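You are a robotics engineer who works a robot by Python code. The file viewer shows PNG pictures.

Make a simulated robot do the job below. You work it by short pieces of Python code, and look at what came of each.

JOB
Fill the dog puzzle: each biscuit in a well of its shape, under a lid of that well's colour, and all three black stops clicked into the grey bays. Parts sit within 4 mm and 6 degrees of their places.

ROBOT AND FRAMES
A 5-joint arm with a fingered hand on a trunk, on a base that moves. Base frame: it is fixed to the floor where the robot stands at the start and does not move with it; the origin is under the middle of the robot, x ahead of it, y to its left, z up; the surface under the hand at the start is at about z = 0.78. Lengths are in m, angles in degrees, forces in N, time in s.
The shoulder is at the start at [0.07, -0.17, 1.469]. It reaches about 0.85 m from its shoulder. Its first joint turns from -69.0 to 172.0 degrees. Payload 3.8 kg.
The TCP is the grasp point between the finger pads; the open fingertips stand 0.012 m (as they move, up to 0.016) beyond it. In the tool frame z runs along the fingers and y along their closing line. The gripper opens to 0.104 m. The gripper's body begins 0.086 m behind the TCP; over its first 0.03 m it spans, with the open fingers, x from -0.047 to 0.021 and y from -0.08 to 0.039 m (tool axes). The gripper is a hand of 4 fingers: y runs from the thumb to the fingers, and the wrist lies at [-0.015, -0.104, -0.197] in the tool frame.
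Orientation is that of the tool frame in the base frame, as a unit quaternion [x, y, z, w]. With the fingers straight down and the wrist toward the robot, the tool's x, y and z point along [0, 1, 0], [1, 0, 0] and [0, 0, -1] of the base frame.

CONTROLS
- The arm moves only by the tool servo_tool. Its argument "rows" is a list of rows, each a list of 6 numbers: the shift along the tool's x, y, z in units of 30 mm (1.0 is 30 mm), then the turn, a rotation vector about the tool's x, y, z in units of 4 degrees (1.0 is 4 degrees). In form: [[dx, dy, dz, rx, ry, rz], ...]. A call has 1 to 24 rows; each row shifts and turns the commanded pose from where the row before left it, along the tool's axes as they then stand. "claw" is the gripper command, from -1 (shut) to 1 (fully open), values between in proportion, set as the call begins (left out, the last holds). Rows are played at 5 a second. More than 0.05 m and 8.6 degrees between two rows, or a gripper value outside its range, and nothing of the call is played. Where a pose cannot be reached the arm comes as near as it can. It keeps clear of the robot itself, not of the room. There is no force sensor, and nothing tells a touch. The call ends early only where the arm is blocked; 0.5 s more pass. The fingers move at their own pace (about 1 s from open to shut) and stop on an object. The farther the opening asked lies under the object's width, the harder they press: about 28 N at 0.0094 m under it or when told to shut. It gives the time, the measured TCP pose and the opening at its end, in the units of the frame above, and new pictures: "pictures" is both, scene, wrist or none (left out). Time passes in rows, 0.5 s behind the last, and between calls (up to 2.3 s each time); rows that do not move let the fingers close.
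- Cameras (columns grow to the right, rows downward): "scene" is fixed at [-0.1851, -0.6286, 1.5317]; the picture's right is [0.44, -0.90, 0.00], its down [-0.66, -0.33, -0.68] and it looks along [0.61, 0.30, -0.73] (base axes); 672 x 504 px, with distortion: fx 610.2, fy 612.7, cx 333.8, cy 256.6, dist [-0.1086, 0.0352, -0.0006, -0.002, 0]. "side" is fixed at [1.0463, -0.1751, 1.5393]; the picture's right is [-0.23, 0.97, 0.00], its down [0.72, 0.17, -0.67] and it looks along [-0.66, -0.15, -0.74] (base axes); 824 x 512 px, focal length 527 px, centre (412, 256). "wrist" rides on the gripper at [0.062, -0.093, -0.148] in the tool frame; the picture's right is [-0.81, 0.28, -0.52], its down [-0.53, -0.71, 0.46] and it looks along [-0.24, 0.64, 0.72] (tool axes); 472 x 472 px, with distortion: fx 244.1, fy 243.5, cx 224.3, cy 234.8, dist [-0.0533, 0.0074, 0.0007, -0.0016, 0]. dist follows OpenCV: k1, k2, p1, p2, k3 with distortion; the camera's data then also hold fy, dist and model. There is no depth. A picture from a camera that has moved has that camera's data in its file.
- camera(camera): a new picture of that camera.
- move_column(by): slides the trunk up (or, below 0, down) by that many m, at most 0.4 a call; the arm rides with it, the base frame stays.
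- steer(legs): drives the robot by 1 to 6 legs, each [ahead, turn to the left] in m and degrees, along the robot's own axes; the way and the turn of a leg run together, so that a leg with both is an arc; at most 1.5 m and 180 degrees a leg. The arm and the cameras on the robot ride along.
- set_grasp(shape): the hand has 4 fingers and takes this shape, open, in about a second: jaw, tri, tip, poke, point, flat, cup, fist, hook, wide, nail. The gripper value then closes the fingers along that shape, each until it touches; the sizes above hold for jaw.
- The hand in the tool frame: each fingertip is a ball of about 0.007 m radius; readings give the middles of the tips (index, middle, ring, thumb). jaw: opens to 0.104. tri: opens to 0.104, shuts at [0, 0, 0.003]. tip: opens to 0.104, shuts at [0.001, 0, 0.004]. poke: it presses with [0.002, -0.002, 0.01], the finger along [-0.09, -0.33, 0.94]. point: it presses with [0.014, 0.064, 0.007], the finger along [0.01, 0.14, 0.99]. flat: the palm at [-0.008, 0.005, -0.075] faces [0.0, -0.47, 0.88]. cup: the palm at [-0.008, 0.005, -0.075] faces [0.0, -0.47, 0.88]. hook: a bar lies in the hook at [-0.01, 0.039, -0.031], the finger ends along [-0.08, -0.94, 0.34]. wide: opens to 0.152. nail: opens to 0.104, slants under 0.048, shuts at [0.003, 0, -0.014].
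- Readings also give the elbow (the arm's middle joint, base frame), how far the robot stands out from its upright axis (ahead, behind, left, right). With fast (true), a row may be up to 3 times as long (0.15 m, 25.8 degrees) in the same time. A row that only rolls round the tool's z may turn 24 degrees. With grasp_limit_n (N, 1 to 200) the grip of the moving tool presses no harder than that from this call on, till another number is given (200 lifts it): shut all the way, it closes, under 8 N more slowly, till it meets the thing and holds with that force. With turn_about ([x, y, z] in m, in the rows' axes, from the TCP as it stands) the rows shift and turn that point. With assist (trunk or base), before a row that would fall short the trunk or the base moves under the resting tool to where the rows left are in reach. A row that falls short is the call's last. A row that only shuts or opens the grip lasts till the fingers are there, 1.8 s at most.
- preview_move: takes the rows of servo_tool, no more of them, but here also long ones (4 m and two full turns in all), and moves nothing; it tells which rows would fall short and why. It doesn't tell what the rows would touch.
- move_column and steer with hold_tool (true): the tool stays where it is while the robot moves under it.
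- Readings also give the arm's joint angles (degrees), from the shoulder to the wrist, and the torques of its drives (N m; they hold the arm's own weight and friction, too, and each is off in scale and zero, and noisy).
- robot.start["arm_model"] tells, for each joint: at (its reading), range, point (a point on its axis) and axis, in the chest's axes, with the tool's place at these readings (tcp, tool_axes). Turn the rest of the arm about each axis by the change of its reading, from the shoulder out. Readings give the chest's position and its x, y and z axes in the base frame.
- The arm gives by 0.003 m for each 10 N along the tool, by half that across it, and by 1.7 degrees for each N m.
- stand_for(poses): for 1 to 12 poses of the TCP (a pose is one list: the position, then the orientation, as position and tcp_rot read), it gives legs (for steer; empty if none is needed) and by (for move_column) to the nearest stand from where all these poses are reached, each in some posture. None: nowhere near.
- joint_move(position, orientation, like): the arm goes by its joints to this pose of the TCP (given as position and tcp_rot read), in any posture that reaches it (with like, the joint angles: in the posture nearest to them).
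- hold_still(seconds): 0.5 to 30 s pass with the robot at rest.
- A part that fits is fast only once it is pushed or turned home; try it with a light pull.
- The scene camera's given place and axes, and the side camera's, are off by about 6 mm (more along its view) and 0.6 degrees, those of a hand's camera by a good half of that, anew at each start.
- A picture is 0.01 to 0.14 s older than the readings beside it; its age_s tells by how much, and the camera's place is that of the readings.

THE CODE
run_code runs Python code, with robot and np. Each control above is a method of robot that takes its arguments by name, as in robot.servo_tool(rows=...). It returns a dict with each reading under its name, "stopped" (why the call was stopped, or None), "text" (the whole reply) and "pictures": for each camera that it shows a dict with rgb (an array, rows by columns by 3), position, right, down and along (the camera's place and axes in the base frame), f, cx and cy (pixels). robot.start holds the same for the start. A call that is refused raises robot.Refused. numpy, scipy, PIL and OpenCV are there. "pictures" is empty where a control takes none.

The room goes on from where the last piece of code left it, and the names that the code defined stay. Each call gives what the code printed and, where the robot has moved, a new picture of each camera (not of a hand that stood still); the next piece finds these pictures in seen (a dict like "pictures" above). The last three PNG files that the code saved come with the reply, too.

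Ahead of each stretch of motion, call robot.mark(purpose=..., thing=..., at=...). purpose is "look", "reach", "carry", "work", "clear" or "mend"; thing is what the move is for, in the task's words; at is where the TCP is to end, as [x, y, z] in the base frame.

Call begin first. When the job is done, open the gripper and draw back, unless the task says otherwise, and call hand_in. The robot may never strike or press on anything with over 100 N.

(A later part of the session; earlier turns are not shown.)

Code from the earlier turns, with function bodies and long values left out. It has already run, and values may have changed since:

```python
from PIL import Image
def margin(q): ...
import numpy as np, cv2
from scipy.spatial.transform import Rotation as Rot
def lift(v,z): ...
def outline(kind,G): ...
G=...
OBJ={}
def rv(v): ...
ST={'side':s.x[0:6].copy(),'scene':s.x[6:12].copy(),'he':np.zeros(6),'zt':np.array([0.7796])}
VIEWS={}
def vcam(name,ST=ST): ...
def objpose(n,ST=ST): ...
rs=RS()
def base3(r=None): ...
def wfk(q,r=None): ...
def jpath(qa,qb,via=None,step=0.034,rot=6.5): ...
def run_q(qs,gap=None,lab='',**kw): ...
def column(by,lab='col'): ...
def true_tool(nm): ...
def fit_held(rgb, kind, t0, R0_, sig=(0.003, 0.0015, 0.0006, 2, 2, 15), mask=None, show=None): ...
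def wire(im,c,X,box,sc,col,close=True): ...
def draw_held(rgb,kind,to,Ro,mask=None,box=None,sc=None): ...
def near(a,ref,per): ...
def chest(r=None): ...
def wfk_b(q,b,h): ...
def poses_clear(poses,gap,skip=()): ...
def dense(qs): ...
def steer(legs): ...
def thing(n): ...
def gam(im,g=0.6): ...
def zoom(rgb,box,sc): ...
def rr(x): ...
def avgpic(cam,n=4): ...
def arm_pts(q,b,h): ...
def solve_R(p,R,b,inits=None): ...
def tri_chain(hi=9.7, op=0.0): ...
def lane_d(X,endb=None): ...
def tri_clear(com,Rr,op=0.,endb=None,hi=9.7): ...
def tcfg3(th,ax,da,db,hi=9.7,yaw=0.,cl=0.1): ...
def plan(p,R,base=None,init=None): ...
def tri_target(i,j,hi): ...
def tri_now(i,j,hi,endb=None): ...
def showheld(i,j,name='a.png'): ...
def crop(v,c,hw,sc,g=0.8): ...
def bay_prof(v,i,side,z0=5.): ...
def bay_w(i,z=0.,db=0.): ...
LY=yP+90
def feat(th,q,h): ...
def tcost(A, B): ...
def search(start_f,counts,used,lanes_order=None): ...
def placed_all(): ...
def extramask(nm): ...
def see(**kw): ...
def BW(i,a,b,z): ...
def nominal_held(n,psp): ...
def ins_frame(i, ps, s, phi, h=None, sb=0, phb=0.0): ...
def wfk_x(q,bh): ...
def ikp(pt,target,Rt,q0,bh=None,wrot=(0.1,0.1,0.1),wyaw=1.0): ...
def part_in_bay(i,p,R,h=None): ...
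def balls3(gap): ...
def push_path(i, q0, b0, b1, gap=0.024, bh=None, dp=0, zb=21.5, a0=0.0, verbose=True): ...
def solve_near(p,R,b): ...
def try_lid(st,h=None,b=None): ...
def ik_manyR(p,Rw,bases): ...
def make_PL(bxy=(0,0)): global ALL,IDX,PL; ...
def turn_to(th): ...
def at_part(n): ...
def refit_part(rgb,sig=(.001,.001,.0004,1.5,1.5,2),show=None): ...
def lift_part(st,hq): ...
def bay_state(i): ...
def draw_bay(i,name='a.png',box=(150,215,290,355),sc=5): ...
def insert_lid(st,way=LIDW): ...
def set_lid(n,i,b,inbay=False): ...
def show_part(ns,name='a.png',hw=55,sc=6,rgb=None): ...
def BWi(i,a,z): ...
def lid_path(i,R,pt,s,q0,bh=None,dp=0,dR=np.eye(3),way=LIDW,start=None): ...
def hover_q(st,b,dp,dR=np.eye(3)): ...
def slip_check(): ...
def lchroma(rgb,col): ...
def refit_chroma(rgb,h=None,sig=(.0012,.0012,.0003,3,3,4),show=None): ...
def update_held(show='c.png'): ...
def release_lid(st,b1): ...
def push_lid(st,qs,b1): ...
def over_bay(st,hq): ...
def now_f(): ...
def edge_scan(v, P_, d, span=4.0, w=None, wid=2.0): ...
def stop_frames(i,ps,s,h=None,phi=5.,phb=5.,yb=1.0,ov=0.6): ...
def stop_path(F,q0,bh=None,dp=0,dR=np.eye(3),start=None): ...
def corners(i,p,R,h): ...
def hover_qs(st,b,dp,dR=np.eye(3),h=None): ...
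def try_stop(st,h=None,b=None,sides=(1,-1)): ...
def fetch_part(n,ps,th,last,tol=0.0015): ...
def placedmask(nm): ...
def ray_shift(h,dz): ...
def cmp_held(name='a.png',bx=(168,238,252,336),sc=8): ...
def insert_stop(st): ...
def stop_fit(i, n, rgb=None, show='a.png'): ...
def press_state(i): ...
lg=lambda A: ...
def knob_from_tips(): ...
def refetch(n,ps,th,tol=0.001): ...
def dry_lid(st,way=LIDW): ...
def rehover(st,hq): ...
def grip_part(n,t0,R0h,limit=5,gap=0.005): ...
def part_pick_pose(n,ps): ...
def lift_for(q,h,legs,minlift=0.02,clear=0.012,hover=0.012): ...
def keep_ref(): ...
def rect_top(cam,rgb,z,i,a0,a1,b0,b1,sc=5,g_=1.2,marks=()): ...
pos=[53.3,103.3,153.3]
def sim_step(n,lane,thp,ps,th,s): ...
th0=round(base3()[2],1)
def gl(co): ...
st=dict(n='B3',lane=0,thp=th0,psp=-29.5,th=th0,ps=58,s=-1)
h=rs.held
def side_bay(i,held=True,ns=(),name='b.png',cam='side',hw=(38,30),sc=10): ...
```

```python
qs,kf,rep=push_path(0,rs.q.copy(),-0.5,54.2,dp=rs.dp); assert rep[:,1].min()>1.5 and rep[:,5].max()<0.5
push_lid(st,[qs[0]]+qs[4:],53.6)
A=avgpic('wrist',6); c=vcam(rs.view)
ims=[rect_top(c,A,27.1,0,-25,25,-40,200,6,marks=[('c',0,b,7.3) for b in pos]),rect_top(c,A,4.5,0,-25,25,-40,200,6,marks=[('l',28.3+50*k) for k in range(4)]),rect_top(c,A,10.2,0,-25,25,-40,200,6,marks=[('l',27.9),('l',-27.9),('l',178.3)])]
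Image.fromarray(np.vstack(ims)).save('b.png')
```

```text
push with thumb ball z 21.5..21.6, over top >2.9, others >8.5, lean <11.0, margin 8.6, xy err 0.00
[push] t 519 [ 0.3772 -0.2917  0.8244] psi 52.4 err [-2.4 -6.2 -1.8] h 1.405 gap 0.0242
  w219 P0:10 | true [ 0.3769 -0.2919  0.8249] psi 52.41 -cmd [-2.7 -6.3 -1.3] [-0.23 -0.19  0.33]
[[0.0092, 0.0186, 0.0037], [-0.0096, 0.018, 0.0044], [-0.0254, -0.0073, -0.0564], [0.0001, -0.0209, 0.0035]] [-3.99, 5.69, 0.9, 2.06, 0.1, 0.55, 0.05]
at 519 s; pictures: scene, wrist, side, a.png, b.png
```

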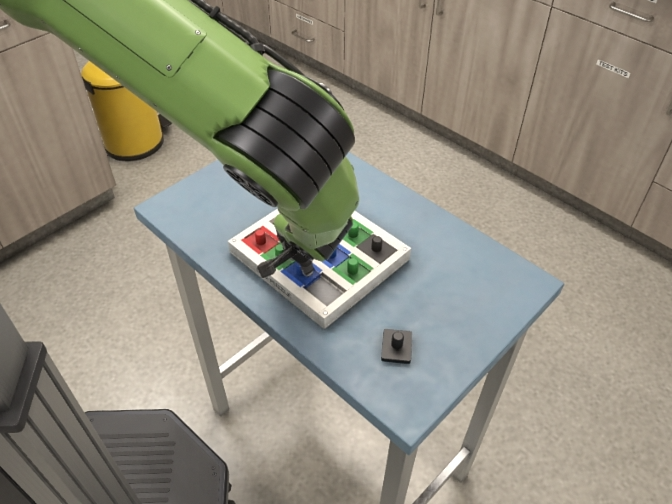

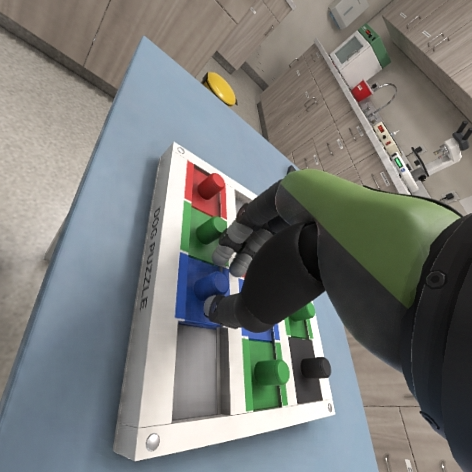

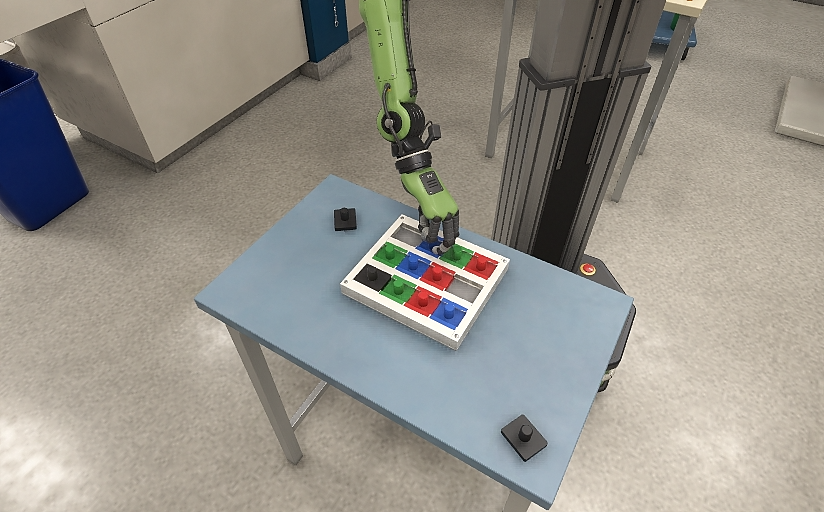

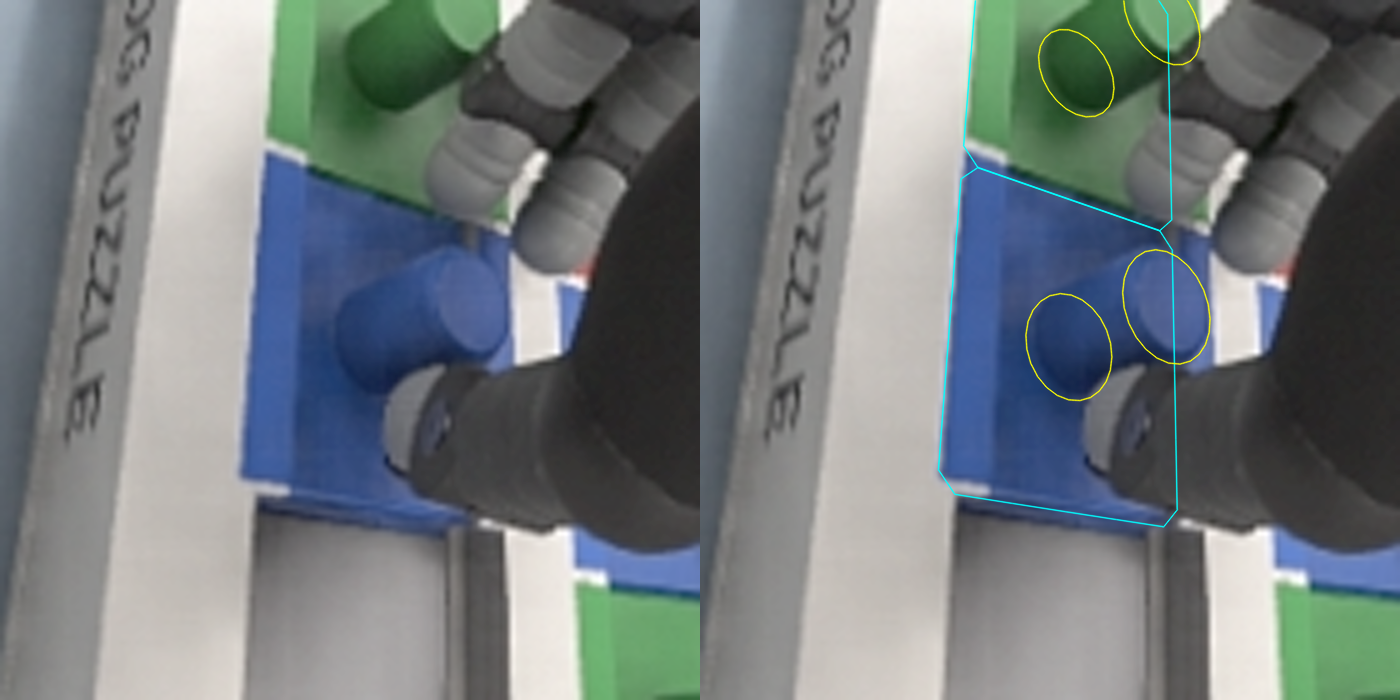

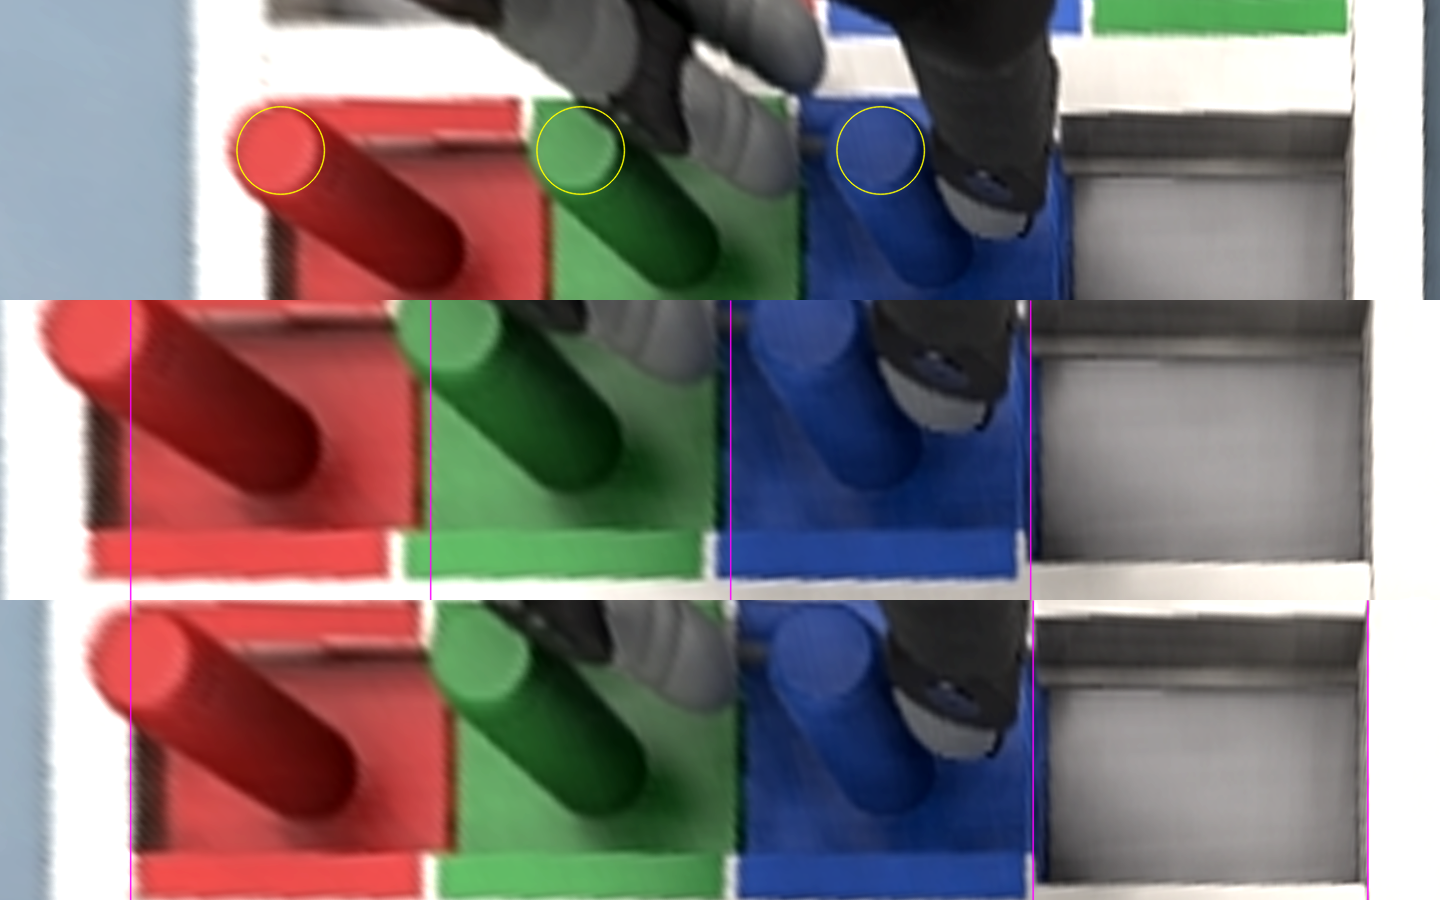

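```python
for n,b in (('B3',54.2),('G2',104.2),('R3',154.1)): set_lid(n,0,b)
st=dict(n='K3',lane=0,thp=th0,psp=near(np.degrees(ST['K3'][2])-(LY-80),20,180),th=67.5,ps=80,s=-1); print(st)
for d in (-4,0,4):
    print('yaw in grip',d); hN=nominal_held('K3',st['psp']+d); try_stop(st,hN,(0.003,0.002,67.5),sides=(-1,))
rs.dp0=np.array([-0.0025,-0.0058,-0.0005])
t0,R0h=fetch_part(st['n'],st['psp'],st['thp'],thing('B3'),tol=0.001)
```

```text
{'n': 'K3', 'lane': 0, 'thp': np.float64(29.8), 'psp': np.float64(27.593338534289273), 'th': 67.5, 'ps': 80, 's': -1}
yaw in grip -4
side -1 h 1.437 margin 11.3
    [ 4.  -5.7 -0.9] [[23.8, 27.9, 24.3], [23.1, -26.5, 20.5], [-19.4, 28.8, 20.0], [-20.1, -25.6, 16.2]]
    [ 2.8 -6.6 -0.8] [[23.7, 28.1, 15.6], [23.0, -26.4, 12.9], [-19.5, 28.8, 10.6], [-20.1, -25.6, 7.9]]
    [ 2.7 -6.7 -0.8] [[21.0, 25.5, 15.2], [20.4, -29.0, 12.6], [-22.1, 26.2, 10.2], [-22.7, -28.2, 7.6]]
    [ 0.6 -5.  -0.6] [[21.1, 26.0, 11.6], [20.5, -28.5, 11.0], [-22.2, 26.5, 7.8], [-22.7, -28.1, 7.2]]
    [ 0.3 -5.1  0. ] [[20.3, 26.8, 10.7], [20.3, -27.8, 10.5], [-22.9, 26.8, 6.8], [-22.9, -27.7, 6.6]]
    [-0.3 -5.7  0. ] [[20.9, 27.1, 6.0], [20.9, -27.4, 6.3], [-22.3, 27.1, 1.7], [-22.3, -27.4, 2.0]]
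yaw in grip 0
side -1 h 1.426 margin 7.0
    [ 4.7 -5.3 -1. ] [[23.8, 27.8, 24.7], [23.1, -26.5, 20.2], [-19.4, 28.7, 20.7], [-20.1, -25.6, 16.2]]
    [ 3.8 -6.4 -0.9] [[23.7, 27.9, 16.4], [23.0, -26.5, 12.7], [-19.5, 28.8, 11.6], [-20.1, -25.6, 7.9]]
    [ 3.7 -6.5 -0.9] [[21.1, 25.3, 16.1], [20.4, -29.1, 12.5], [-22.1, 26.2, 11.2], [-22.7, -28.2, 7.6]]
    [ 0.6 -5.  -0.6] [[21.1, 26.0, 11.6], [20.5, -28.5, 11.0], [-22.2, 26.5, 7.8], [-22.7, -28.1, 7.2]]
    [ 0.2 -5.2  0. ] [[20.3, 26.8, 10.8], [20.3, -27.8, 10.5], [-22.9, 26.8, 6.8], [-22.9, -27.7, 6.6]]
    [-0.3 -5.9  0. ] [[20.9, 27.1, 6.2], [20.9, -27.4, 6.4], [-22.3, 27.1, 1.8], [-22.3, -27.4, 2.0]]
yaw in grip 4
side -1 h 1.414 margin 3.1
    [ 5.1 -4.9 -1. ] [[23.9, 27.7, 24.7], [23.1, -26.6, 19.8], [-19.4, 28.7, 21.1], [-20.1, -25.7, 16.2]]
    [ 4.4 -6.1 -0.9] [[23.7, 27.8, 16.7], [23.1, -26.5, 12.5], [-19.4, 28.7, 12.1], [-20.1, -25.6, 7.9]]
    [ 4.3 -6.2 -0.9] [[21.1, 25.3, 16.4], [20.4, -29.1, 12.3], [-22.1, 26.1, 11.8], [-22.7, -28.2, 7.6]]
    [ 0.6 -5.  -0.6] [[21.1, 26.0, 11.6], [20.5, -28.5, 11.0], [-22.2, 26.5, 7.8], [-22.7, -28.1, 7.2]]
    [ 0.2 -5.3  0. ] [[20.3, 26.8, 10.8], [20.3, -27.8, 10.6], [-22.9, 26.8, 6.8], [-22.9, -27.7, 6.6]]
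    [-0.2 -6.   0. ] [[20.9, 27.1, 6.3], [20.9, -27.4, 6.5], [-22.3, 27.1, 1.8], [-22.3, -27.4, 2.0]]
K3 clearance [(63.7, 'P'), (79.5, 'G1')]
[col] t 520 [ 0.3769 -0.2911  0.8568] psi 52.6 err [-2.7 -5.6 -1.4] h 1.437 gap 0.0238
[swing] t 523 [ 0.3186 -0.4847  0.8463] psi 27.6 err [-2.1 -5.4  1.8] h 1.437 gap 0.0308
  w220 K1:8 K3:6 P0:7 P1:7 | true [ 0.3178 -0.4839  0.8454] psi 27.48 -cmd [-2.9 -4.6  1. ] [-0.07 -0.25 -0.12]
part check (array([ 0.15,  0.07, -0.  ]), array([0.11, 0.11, 0.  ]), 1)
correction mm [ 0.36 -1.18] deg 0.11
[centre] t 523 [ 0.3179 -0.4852  0.8456] psi 27.7 err [-3.1 -4.7 -1.1] h 1.437 gap 0.0308
[col] t 524 [ 0.3183 -0.4848  0.8047] psi 27.7 err [-2.7 -4.3  0. ] h 1.395 gap 0.0308
  w221 K1:9 K3:8 P0:8 P1:7 | true [ 0.318  -0.4851  0.8041] psi 27.64 -cmd [-3.1 -4.6 -0.6] [-0.04 -0.33 -0.07]
part in tool [-0.1  1.9 22.2] 0.0308
at 525 s; pictures: scene, wrist, side, a.png
```

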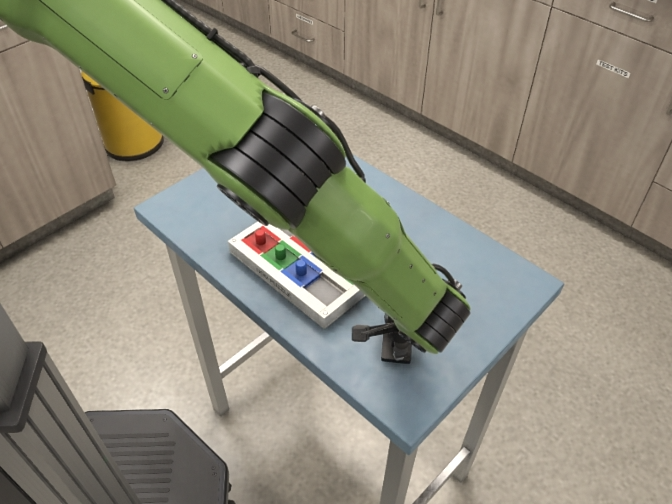

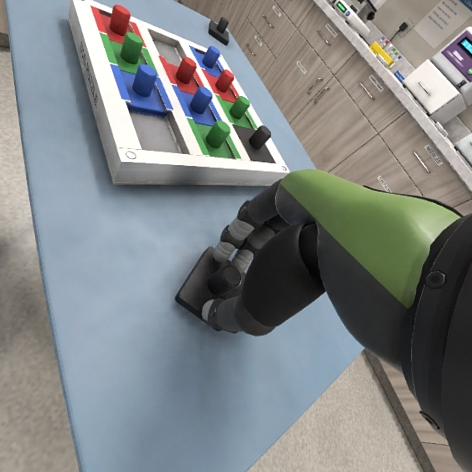

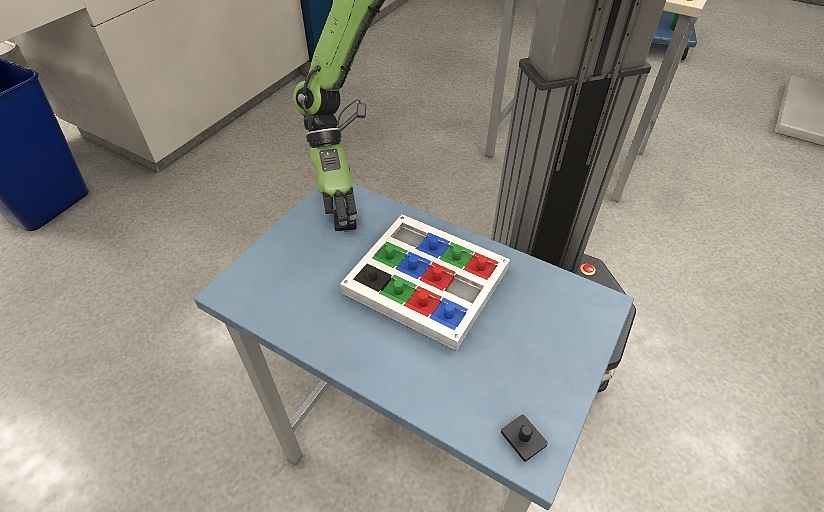

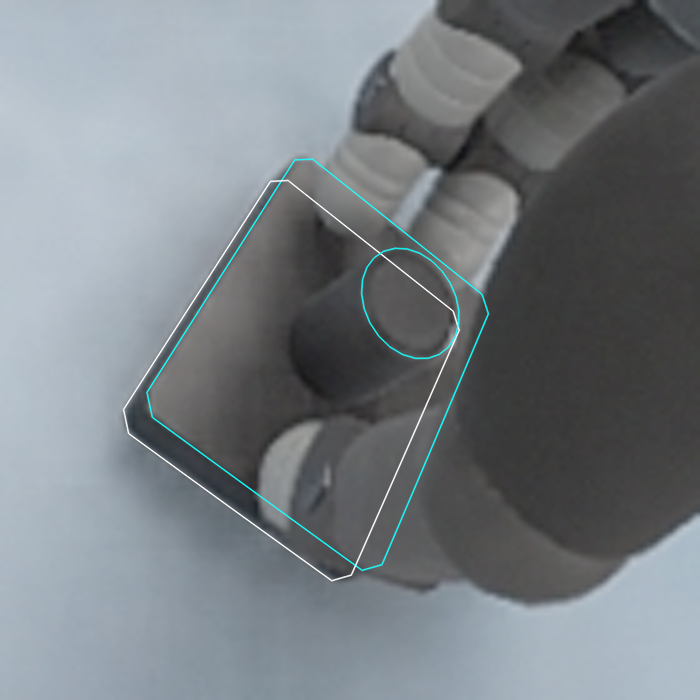

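```python
good=grip_part(st['n'],t0,R0h,limit=10,gap=0.006); tG,RG=rs.held['t'].copy(),rs.held['R'].copy()
try_stop(st,rs.held,(0.003,0.002,67.5),sides=(-1,))
if good:
    rs.dp0=np.array([-0.003,-0.008,-0.001]); ok=lift_part(st,hover_qs); print(ok,rs.r['fingertips'],rs.r['finger_gap']); cmp_held('c.png')
```

```text
[grip] t 526 [ 0.3181 -0.4846  0.8043] psi 27.6 err [-2.9 -4.1 -0.4] h 1.395 gap 0.0114
[0.0093, 0.0136, 0.0037] [-0.0085, 0.0129, 0.0042] [-0.0005, -0.0118, 0.0033]
knob from tips [ 0.8  2.3 14.1]
held stop t mm [-0.38  2.59 22.21] change [-0.72  0.78  0.04] [ 0.45 -0.49  2.92] sd [0.21 0.23 0.27] [0.37 0.38 0.15] rms 6.7
fingers have travel to spare: True
side -1 h 1.412 margin 3.8
    [ 5. -5. -1.] [[23.9, 27.8, 24.8], [23.1, -26.6, 20.0], [-19.4, 28.7, 21.0], [-20.1, -25.6, 16.2]]
    [ 4.2 -6.3 -0.9] [[23.7, 27.9, 16.7], [23.0, -26.5, 12.6], [-19.5, 28.7, 12.0], [-20.1, -25.6, 7.9]]
    [ 4.1 -6.4 -0.9] [[21.1, 25.3, 16.4], [20.4, -29.1, 12.4], [-22.1, 26.1, 11.6], [-22.7, -28.2, 7.6]]
    [ 0.6 -5.  -0.6] [[21.1, 26.0, 11.6], [20.5, -28.5, 11.0], [-22.2, 26.5, 7.8], [-22.7, -28.1, 7.2]]
    [ 0.2 -5.2  0. ] [[20.3, 26.8, 10.8], [20.3, -27.8, 10.6], [-22.9, 26.8, 6.8], [-22.9, -27.7, 6.6]]
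    [-0.2 -5.9  0. ] [[20.9, 27.1, 6.3], [20.9, -27.4, 6.5], [-22.3, 27.1, 1.8], [-22.3, -27.4, 2.0]]
lift 0.071 to 1.466 clear (np.float64(0.020425005890828758), 'R1')
[col] t 528 [ 0.317  -0.4855  0.8745] psi 27.7 err [-4.  -5.  -1.2] h 1.466 gap 0.0113
held stop t mm [ 0.    1.73 21.39] change [ 0.09 -0.39 -0.89] [ 1.46  0.91 -0.13] sd [0.2  0.18 0.22] [0.35 0.3  0.11] rms 6.2
True [[0.0093, 0.0136, 0.0037], [-0.0085, 0.0129, 0.0042], [-0.0247, -0.0052, -0.066], [-0.0005, -0.0118, 0.0033]] 0.0113
at 528 s; pictures: scene, wrist, side, a.png, b.png, c.png
```

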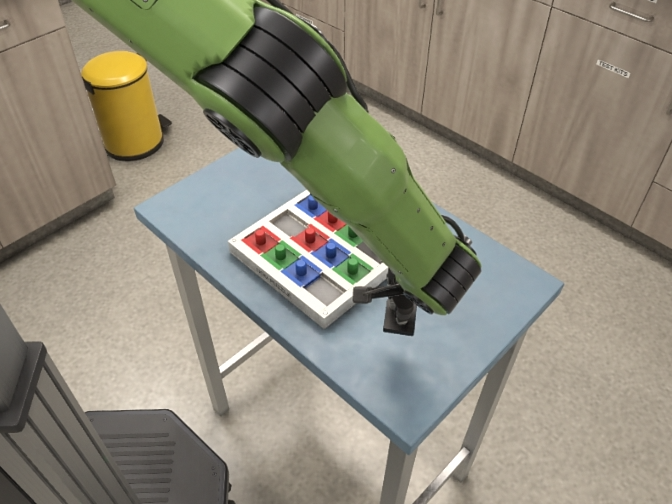

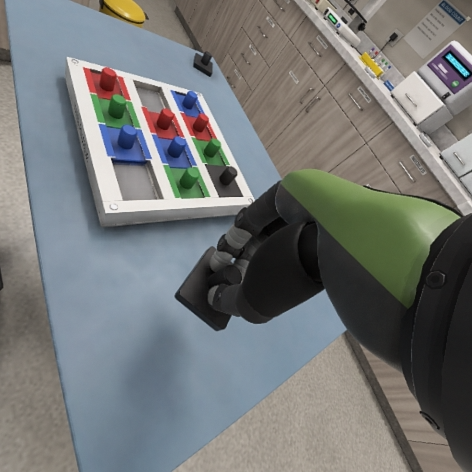

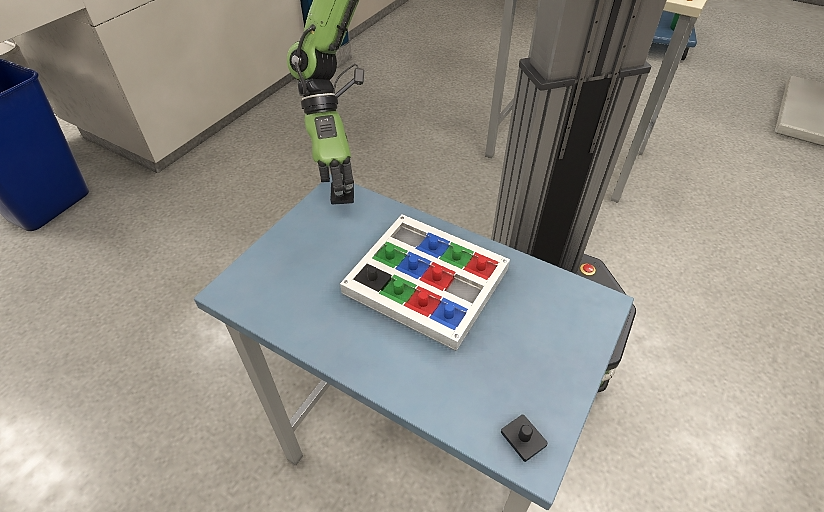

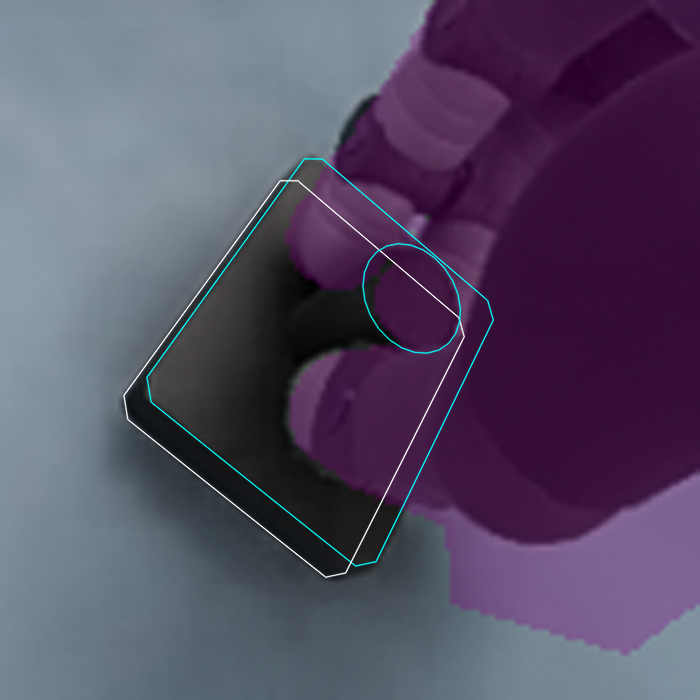

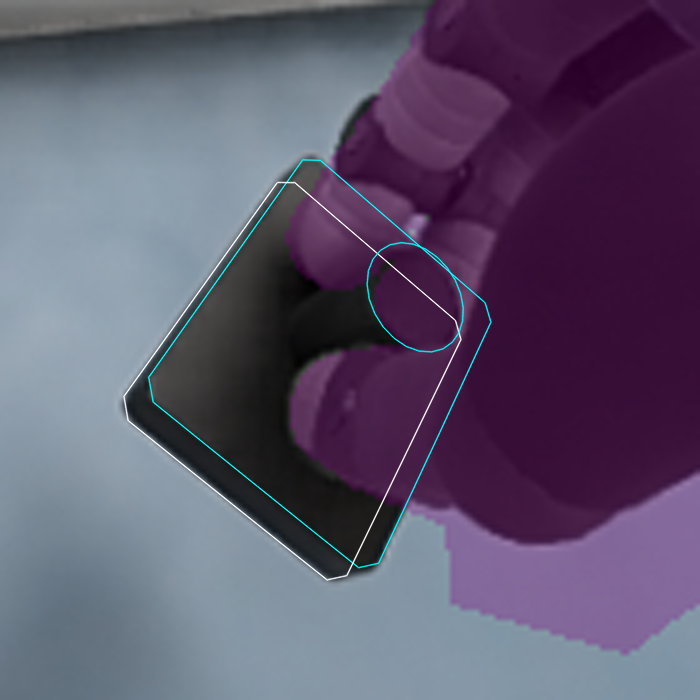

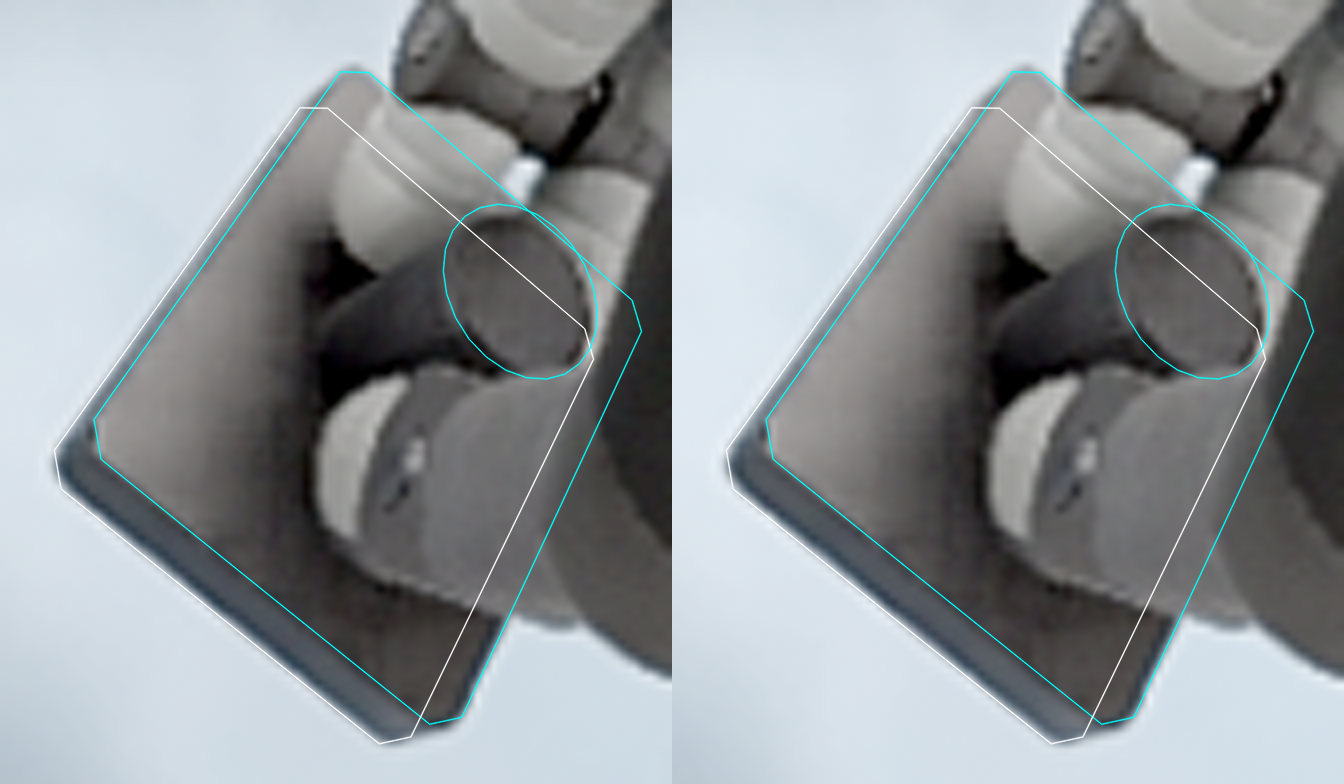

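```python
h=rs.held; ray_shift(h,0.0221-h['t'][2]); h['t']=(2*h['t']+tG)/3; h['R']=Rot.from_matrix([h['R'],RG]).mean().as_matrix(); print(h); cmp_held('c.png')
b=base3()
for th in (65,67.5,70):
    bb=(b[0],b[1],th); q,hh=hover_qs(dict(st,th=th),bb,rs.dp0); qs=stop_path(stop_frames(0,st['ps'],-1),q,(bb,hh),rs.dp0); print(th,'K3 h %.3f margin %.1f'%(hh,min(margin(x) for x in qs)),np.round(qs[-1],1))
hk=rs.held
for th in (65,67.5,70):
  for ps,s in ((60,1),(65,1),(70,1),(70,-1),(75,-1),(80,-1)):
    for o in sim_step('K1',1,th,ps,th,s): print(th,ps,s,round(o[0]['psp'],1),[float(x) if not isinstance(x,str) else x for x in o[1:]])
assert rs.held is hk
```

```text
{'kind': 'stop', 't': array([-0.0003,  0.0023,  0.0221]), 'R': array([[ 0.1868, -0.9824,  0.0002],
       [-0.9822, -0.1867,  0.0223],
       [-0.0219, -0.0043, -0.9998]]), 'n': 'K3'}
65 K3 h 1.416 margin 3.1 [-62.4  33.8  41.1  60.   15.4]
67.5 K3 h 1.418 margin 4.8 [-60.7  31.5  35.7  63.4  15.4]
70 K3 h 1.419 margin 6.8 [-58.8  29.4  29.7  67.1  15.5]
65 60 1 34.6 [1.325, 16.2, 1.45, 5.7, 1.47, 20.8, 'B2', 38.0]
65 65 1 39.6 [1.32, 16.1, 1.435, 3.2, 1.455, 19.2, 'B2', 35.0]
65 70 1 44.6 [1.314, 15.7, 1.422, 0.9, 1.442, 17.5, 'B2', 34.0]
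65 70 -1 44.6 [1.314, 15.7, 1.469, 9.0, 1.481, 18.0, 'B2', 50.0]
65 75 -1 49.6 [1.307, 15.2, 1.452, 5.4, 1.464, 16.7, 'B2', 48.0]
65 80 -1 54.6 [1.299, 14.6, 1.437, 2.2, 1.449, 15.9, 'B2', 46.0]
67.5 60 1 34.6 [1.339, 17.6, 1.458, 6.9, 1.478, 20.2, 'B2', 36.0]
67.5 65 1 39.6 [1.333, 17.3, 1.443, 4.2, 1.463, 18.3, 'B2', 34.0]
67.5 70 1 44.6 [1.326, 16.8, 1.428, 1.8, 1.448, 16.6, 'B2', 33.0]
67.5 70 -1 44.6 [1.326, 16.8, 1.478, 10.5, 1.486, 14.4, 'B2', 49.0]
67.5 75 -1 49.6 [1.318, 16.1, 1.46, 6.7, 1.472, 16.5, 'B2', 47.0]
67.5 80 -1 54.6 [1.309, 15.3, 1.444, 3.2, 1.456, 15.8, 'B2', 46.0]
70 60 1 34.6 [1.352, 19.2, 1.465, 8.3, 1.485, 19.3, 'B2', 35.0]
70 65 1 39.6 [1.345, 18.7, 1.449, 5.4, 1.469, 17.3, 'B2', 33.0]
70 70 1 44.6 [1.338, 18.0, 1.434, 2.8, 1.454, 15.7, 'B2', 32.0]
70 70 -1 44.6 [1.338, 18.0, 1.485, 12.1, 1.486, 6.7, 'P', 48.0]
70 75 -1 49.6 [1.329, 17.1, 1.468, 8.1, 1.48, 16.5, 'B2', 47.0]
70 80 -1 54.6 [1.319, 16.2, 1.451, 4.4, 1.463, 15.7, 'B2', 45.0]
at 528 s; pictures: c.png
```

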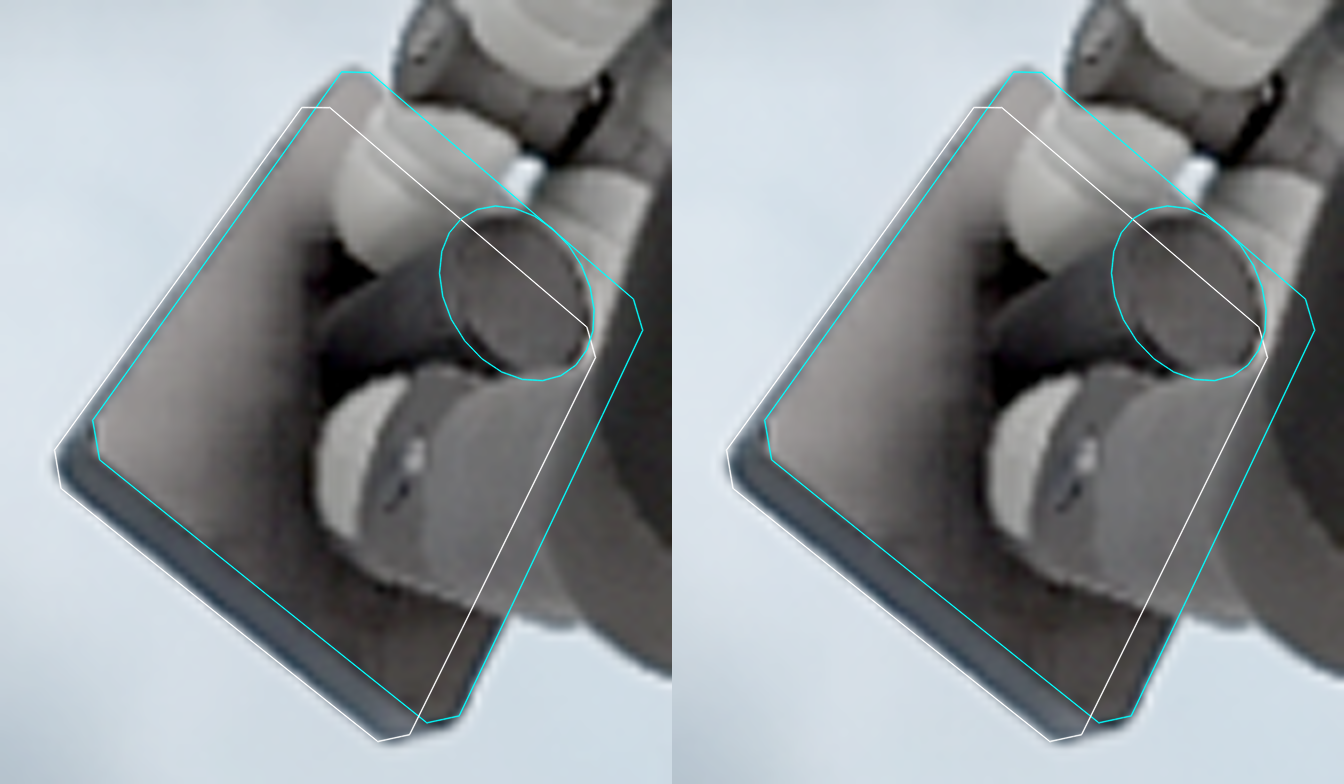

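```python
rs.dp0=np.array([-0.003,-0.008,-0.001])
def over_bay(st,hq,tol=0.008):
    legs=turn_to(st['th']); i=st['lane']
    if legs: steer(legs)
    q,h=hq(st,base3(),rs.dp0); qs=jpath(rs.q,q); c=poses_clear([wfk(x) for x in dense(qs)],rs.r['finger_gap']); assert c[0]>0.007,c
    run_q(qs,None,'swing'); see(); e=rs.dp-rs.dp0; assert np.linalg.norm(e)<tol,e
    q,h=hq(st,base3(),rs.dp,rs.dR); by=(wfk_b(q,base3(),h)[0]-wfk(rs.q)[0])[2]; print('off',np.round(e*1000,1),'trunk off nominal %.1f'%((chest()[0][2]+by-h)*1000))
    column(by); rgb=see()
    if rs.held['kind']=='lid': update_held()
    bay_state(i); draw_bay(i)
over_bay(st,hover_qs); cmp_held('c.png'); print(rs.r['fingertips'],rs.r['finger_gap'])
```

```text
[steer] t 531 [ 0.5508 -0.1884  0.8761] psi 65.7 err [3.9 1.6 0.4] h 1.466 gap 0.0105
base [-0.0002 -0.0038 67.6485] [-0.0002, -0.0038, 67.4]
[swing] t 533 [ 0.3564 -0.3362  0.8863] psi 82.3 err [ 0.8  3.6 -0.2] h 1.466 gap 0.0112
  w222 P0:8 | true [ 0.3572 -0.3363  0.8854] psi 82.28 -cmd [ 1.6  3.4 -1.1] [ 0.03 -0.24  0.02]
Traceback (most recent call last):
  File "code321", line 11, in <module>
    over_bay(st,hover_qs); cmp_held('c.png'); print(rs.r['fingertips'],rs.r['finger_gap'])
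    ~~~~~~~~^^^^^^^^^^^^^
  File "code321", line 6, in over_bay
    run_q(qs,None,'swing'); see(); e=rs.dp-rs.dp0; assert np.linalg.norm(e)<tol,e
                                                          ^^^^^^^^^^^^^^^^^^^^^
AssertionError: [ 0.0046  0.0114 -0.0001]
at 533 s; pictures: scene, wrist, side
```

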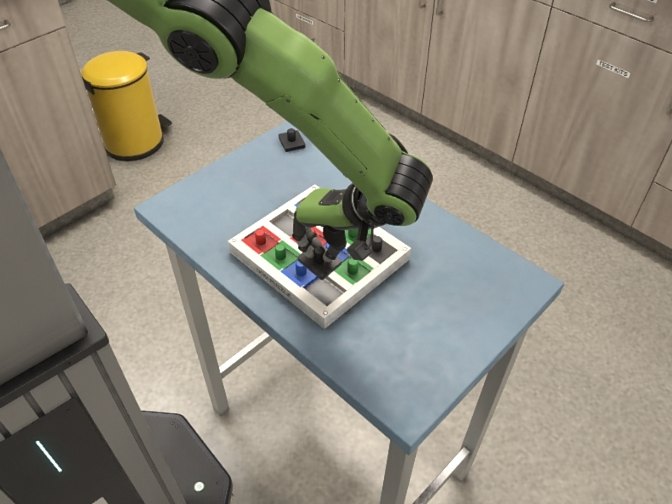

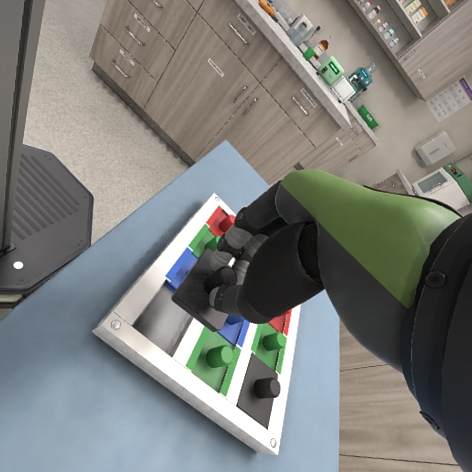

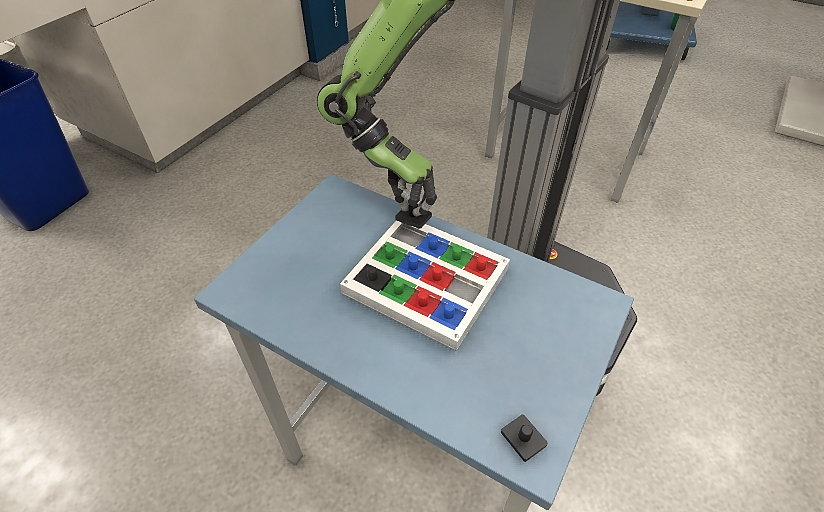

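```python
q,hh=hover_qs(st,base3(),rs.dp,rs.dR); by=(wfk_b(q,base3(),hh)[0]-wfk(q)[0])[2]; print(by,hh,margin(q))
c_=poses_clear([(wfk(x)[0]+rs.dp,wfk(x)[1]) for x in dense(jpath(rs.q,q))],rs.r['finger_gap']); print(c_); assert c_[0]>0.008
rehover(st,hover_qs); cmp_held('c.png'); print(np.round(corners(0,*true_tool(rs.view),rs.held),1).tolist(),rs.r['fingertips'],rs.r['finger_gap'])
```

```text
-0.0518718636724107 1.4138281363275893 9.323849924128005
(np.float64(0.039670485299645133), 'B3')
trunk by -51.9
[tilt] t 534 [ 0.3515 -0.3473  0.8938] psi 82.3 err [ 0.4  3.7 -0.6] h 1.466 gap 0.0113
[col] t 535 [ 0.3539 -0.3484  0.8422] psi 82.3 err [ 2.8  2.6 -0.2] h 1.414 gap 0.0117
  w223 P0:9 | true [ 0.3536 -0.347   0.8421] psi 82.20 -cmd [ 2.5  4.  -0.3] [ 0.09 -0.38 -0.04]
part in bay (across, along, up) [ 2.79  1.93 21.05] rot [ 5.   -5.28 -1.04]
[[24.8, 28.6, 25.4], [24.0, -25.7, 20.6], [-18.4, 29.6, 21.5], [-19.2, -24.8, 16.7]] [[0.0091, 0.013, 0.0038], [-0.0091, 0.0121, 0.0035], [-0.025, -0.0044, -0.0661], [0.0009, -0.0121, 0.0029]] 0.0117
at 536 s; pictures: scene, wrist, side, a.png, c.png
```

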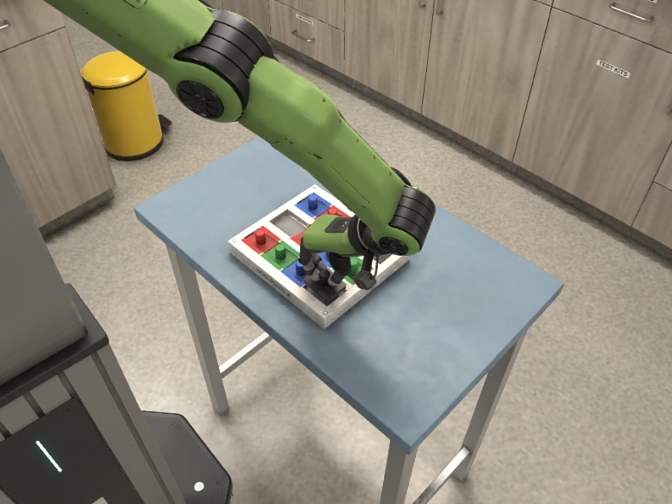

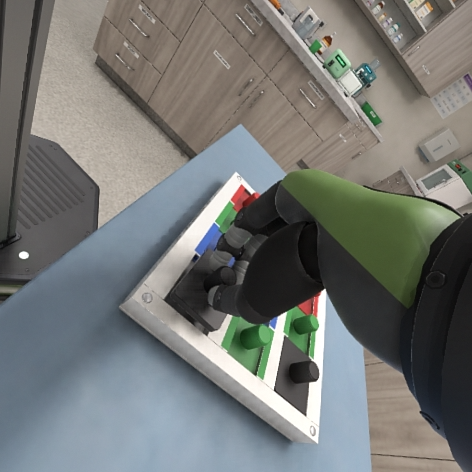

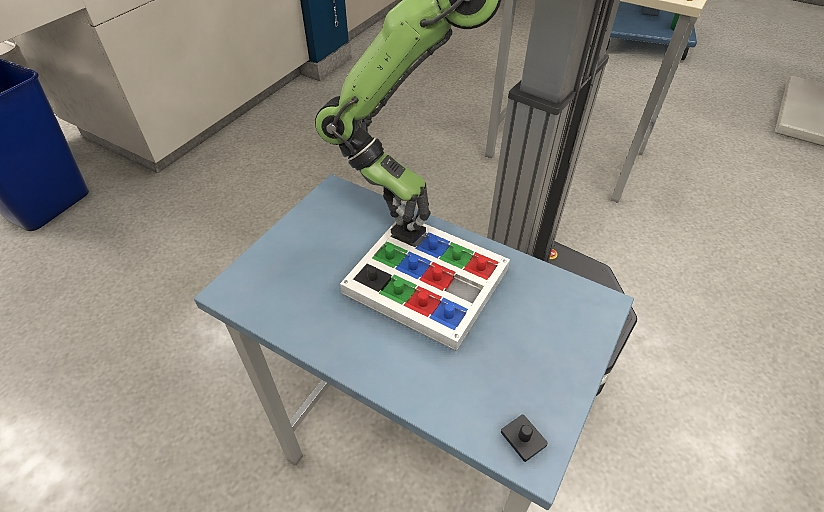

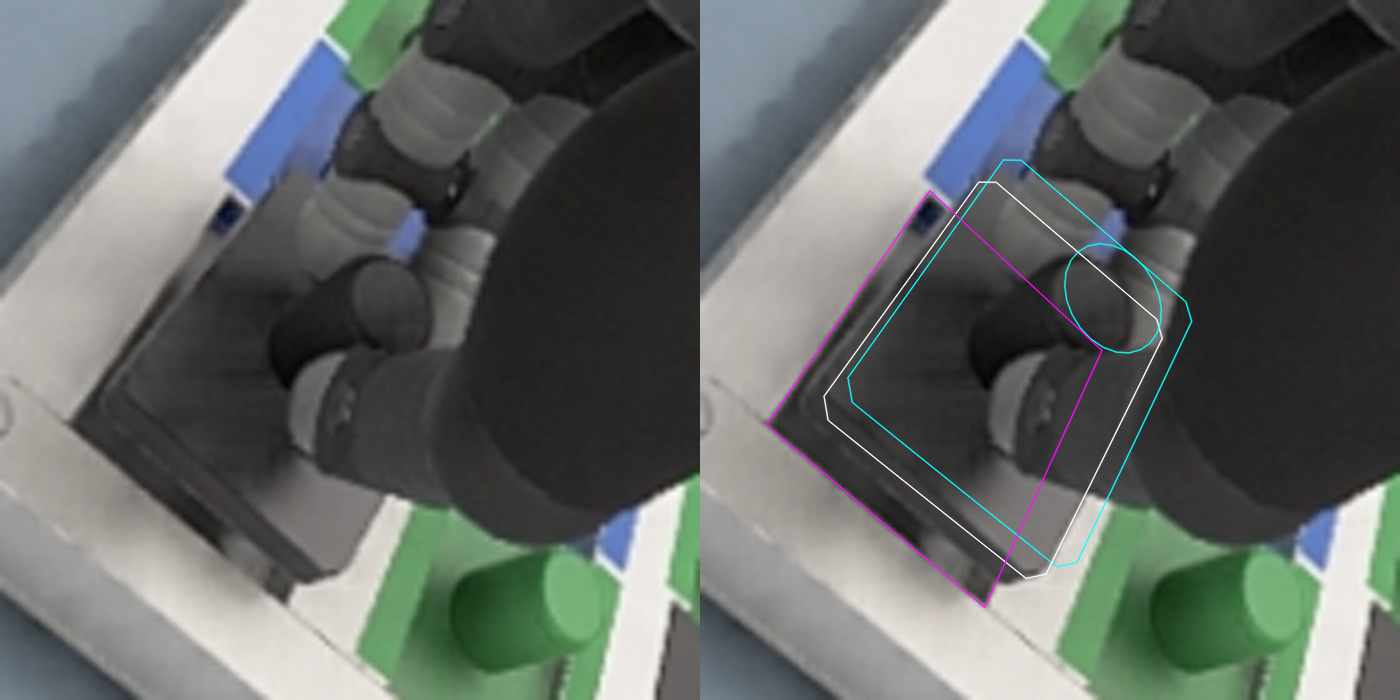

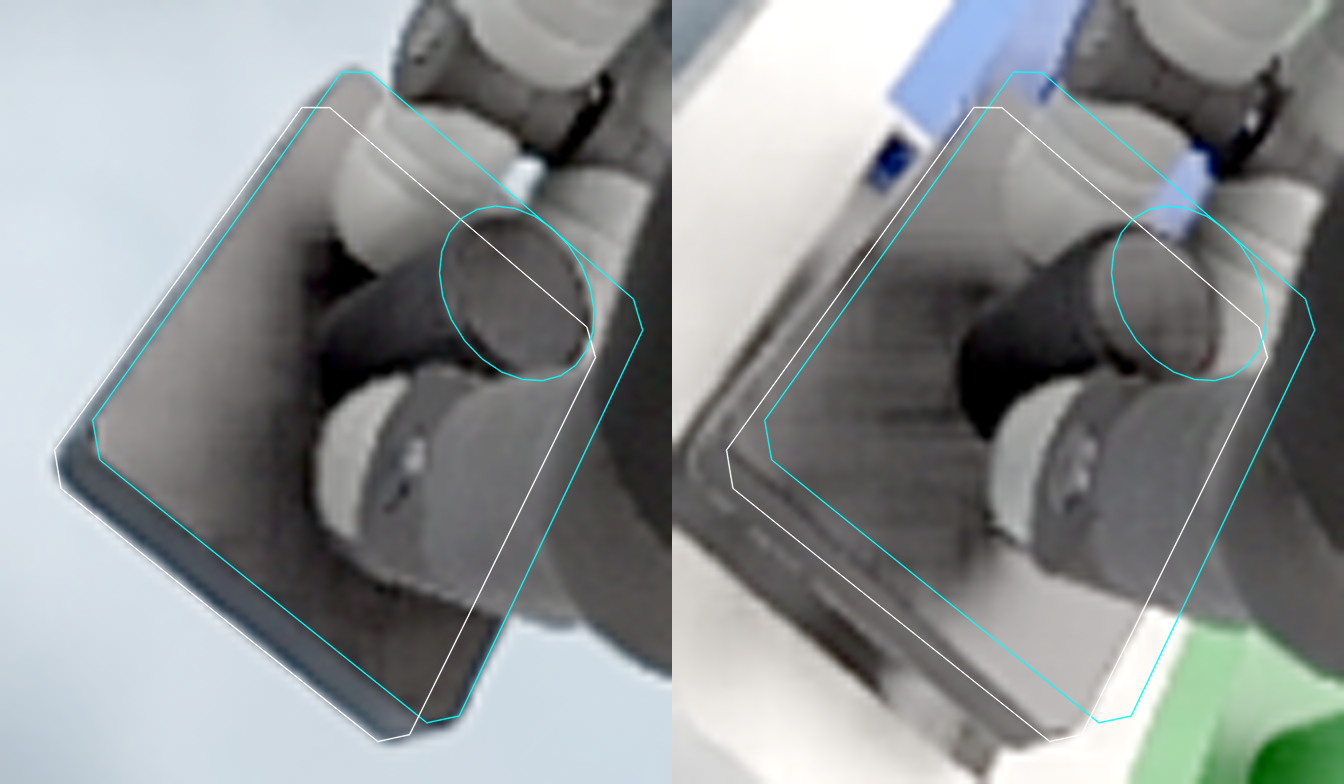

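```python
h=rs.held; A=avgpic('wrist',8); A2=VIEWS['w222']['cam'].rgb
Image.fromarray(np.hstack([zoom(lg(x),(163,238,247,341),8) for x in (A2,A)])).save('a.png')
fits=[]
for X in (A2,A):
    t_,R_=h['t']+np.array([0,0,0.0055]),h['R']
    for it in range(2): t_,R_=fit_held(lg(X),'stop',t_,R_,(.0015,.0015,.002,2,2,3))
    fits.append((t_,R_))
Image.fromarray(np.hstack([draw_held(lg(x),'stop',*f_,box=(163,238,247,341),sc=8) for x,f_ in zip((A2,A),fits)])).save('b.png')
for e in rs.log[-9:]: print(e[0],e[2]['t'],e[2]['finger_gap'],np.round(np.array(e[2]['fingertips'])[[0,1,3]]*1000,1).tolist())
```

```text
held stop t mm [ 0.38  2.04 26.82] change [ 0.04 -0.28 -0.81] [-0.09  1.44 -1.41] sd [0.33 0.39 0.7 ] [0.72 0.74 0.37] rms 13.8
held stop t mm [ 0.75  1.76 26.32] change [ 0.05 -0.16 -0.51] [ 0.3   0.76 -0.26] sd [0.31 0.38 0.69] [0.73 0.72 0.37] rms 13.8
held stop t mm [ 0.42  2.63 28.48] change [-1.27 -0.39  0.98] [-1.77  4.8  -0.46] sd [0.39 0.49 0.93] [0.92 0.76 0.43] rms 13.5
held stop t mm [ 0.81  2.91 29.05] change [-1.42 -0.03  0.7 ] [-0.84  4.02 -2.07] sd [0.36 0.48 0.97] [0.86 0.73 0.41] rms 13.2
col 524.5 0.0308 [[9.6, 23.5, 4.5], [-9.5, 23.1, 3.3], [-0.1, -23.3, 2.4]]
settle 525.0 0.0308 [[9.6, 23.5, 4.5], [-9.5, 23.1, 3.3], [-0.1, -23.3, 2.4]]
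grip 526.4 0.0114 [[9.3, 13.6, 3.7], [-8.5, 12.9, 4.2], [-0.5, -11.8, 3.3]]
col 527.8 0.0113 [[9.3, 13.6, 3.7], [-8.5, 12.9, 4.2], [-0.5, -11.8, 3.3]]
steer 530.6 0.0105 [[9.2, 12.7, 3.0], [-8.5, 12.9, 4.2], [0.2, -12.6, 2.3]]
swing 533.1 0.0112 [[8.8, 12.2, 4.0], [-9.1, 12.1, 3.5], [-1.2, -11.8, 3.7]]
tilt 534.0 0.0113 [[9.0, 13.7, 3.4], [-9.1, 12.1, 3.5], [0.9, -12.1, 2.9]]
col 535.2 0.0117 [[9.1, 13.0, 3.8], [-9.1, 12.1, 3.5], [0.9, -12.1, 2.9]]
settle 535.7 0.0117 [[9.1, 13.0, 3.8], [-9.1, 12.1, 3.5], [0.9, -12.1, 2.9]]
at 536 s; pictures: a.png, b.png
```

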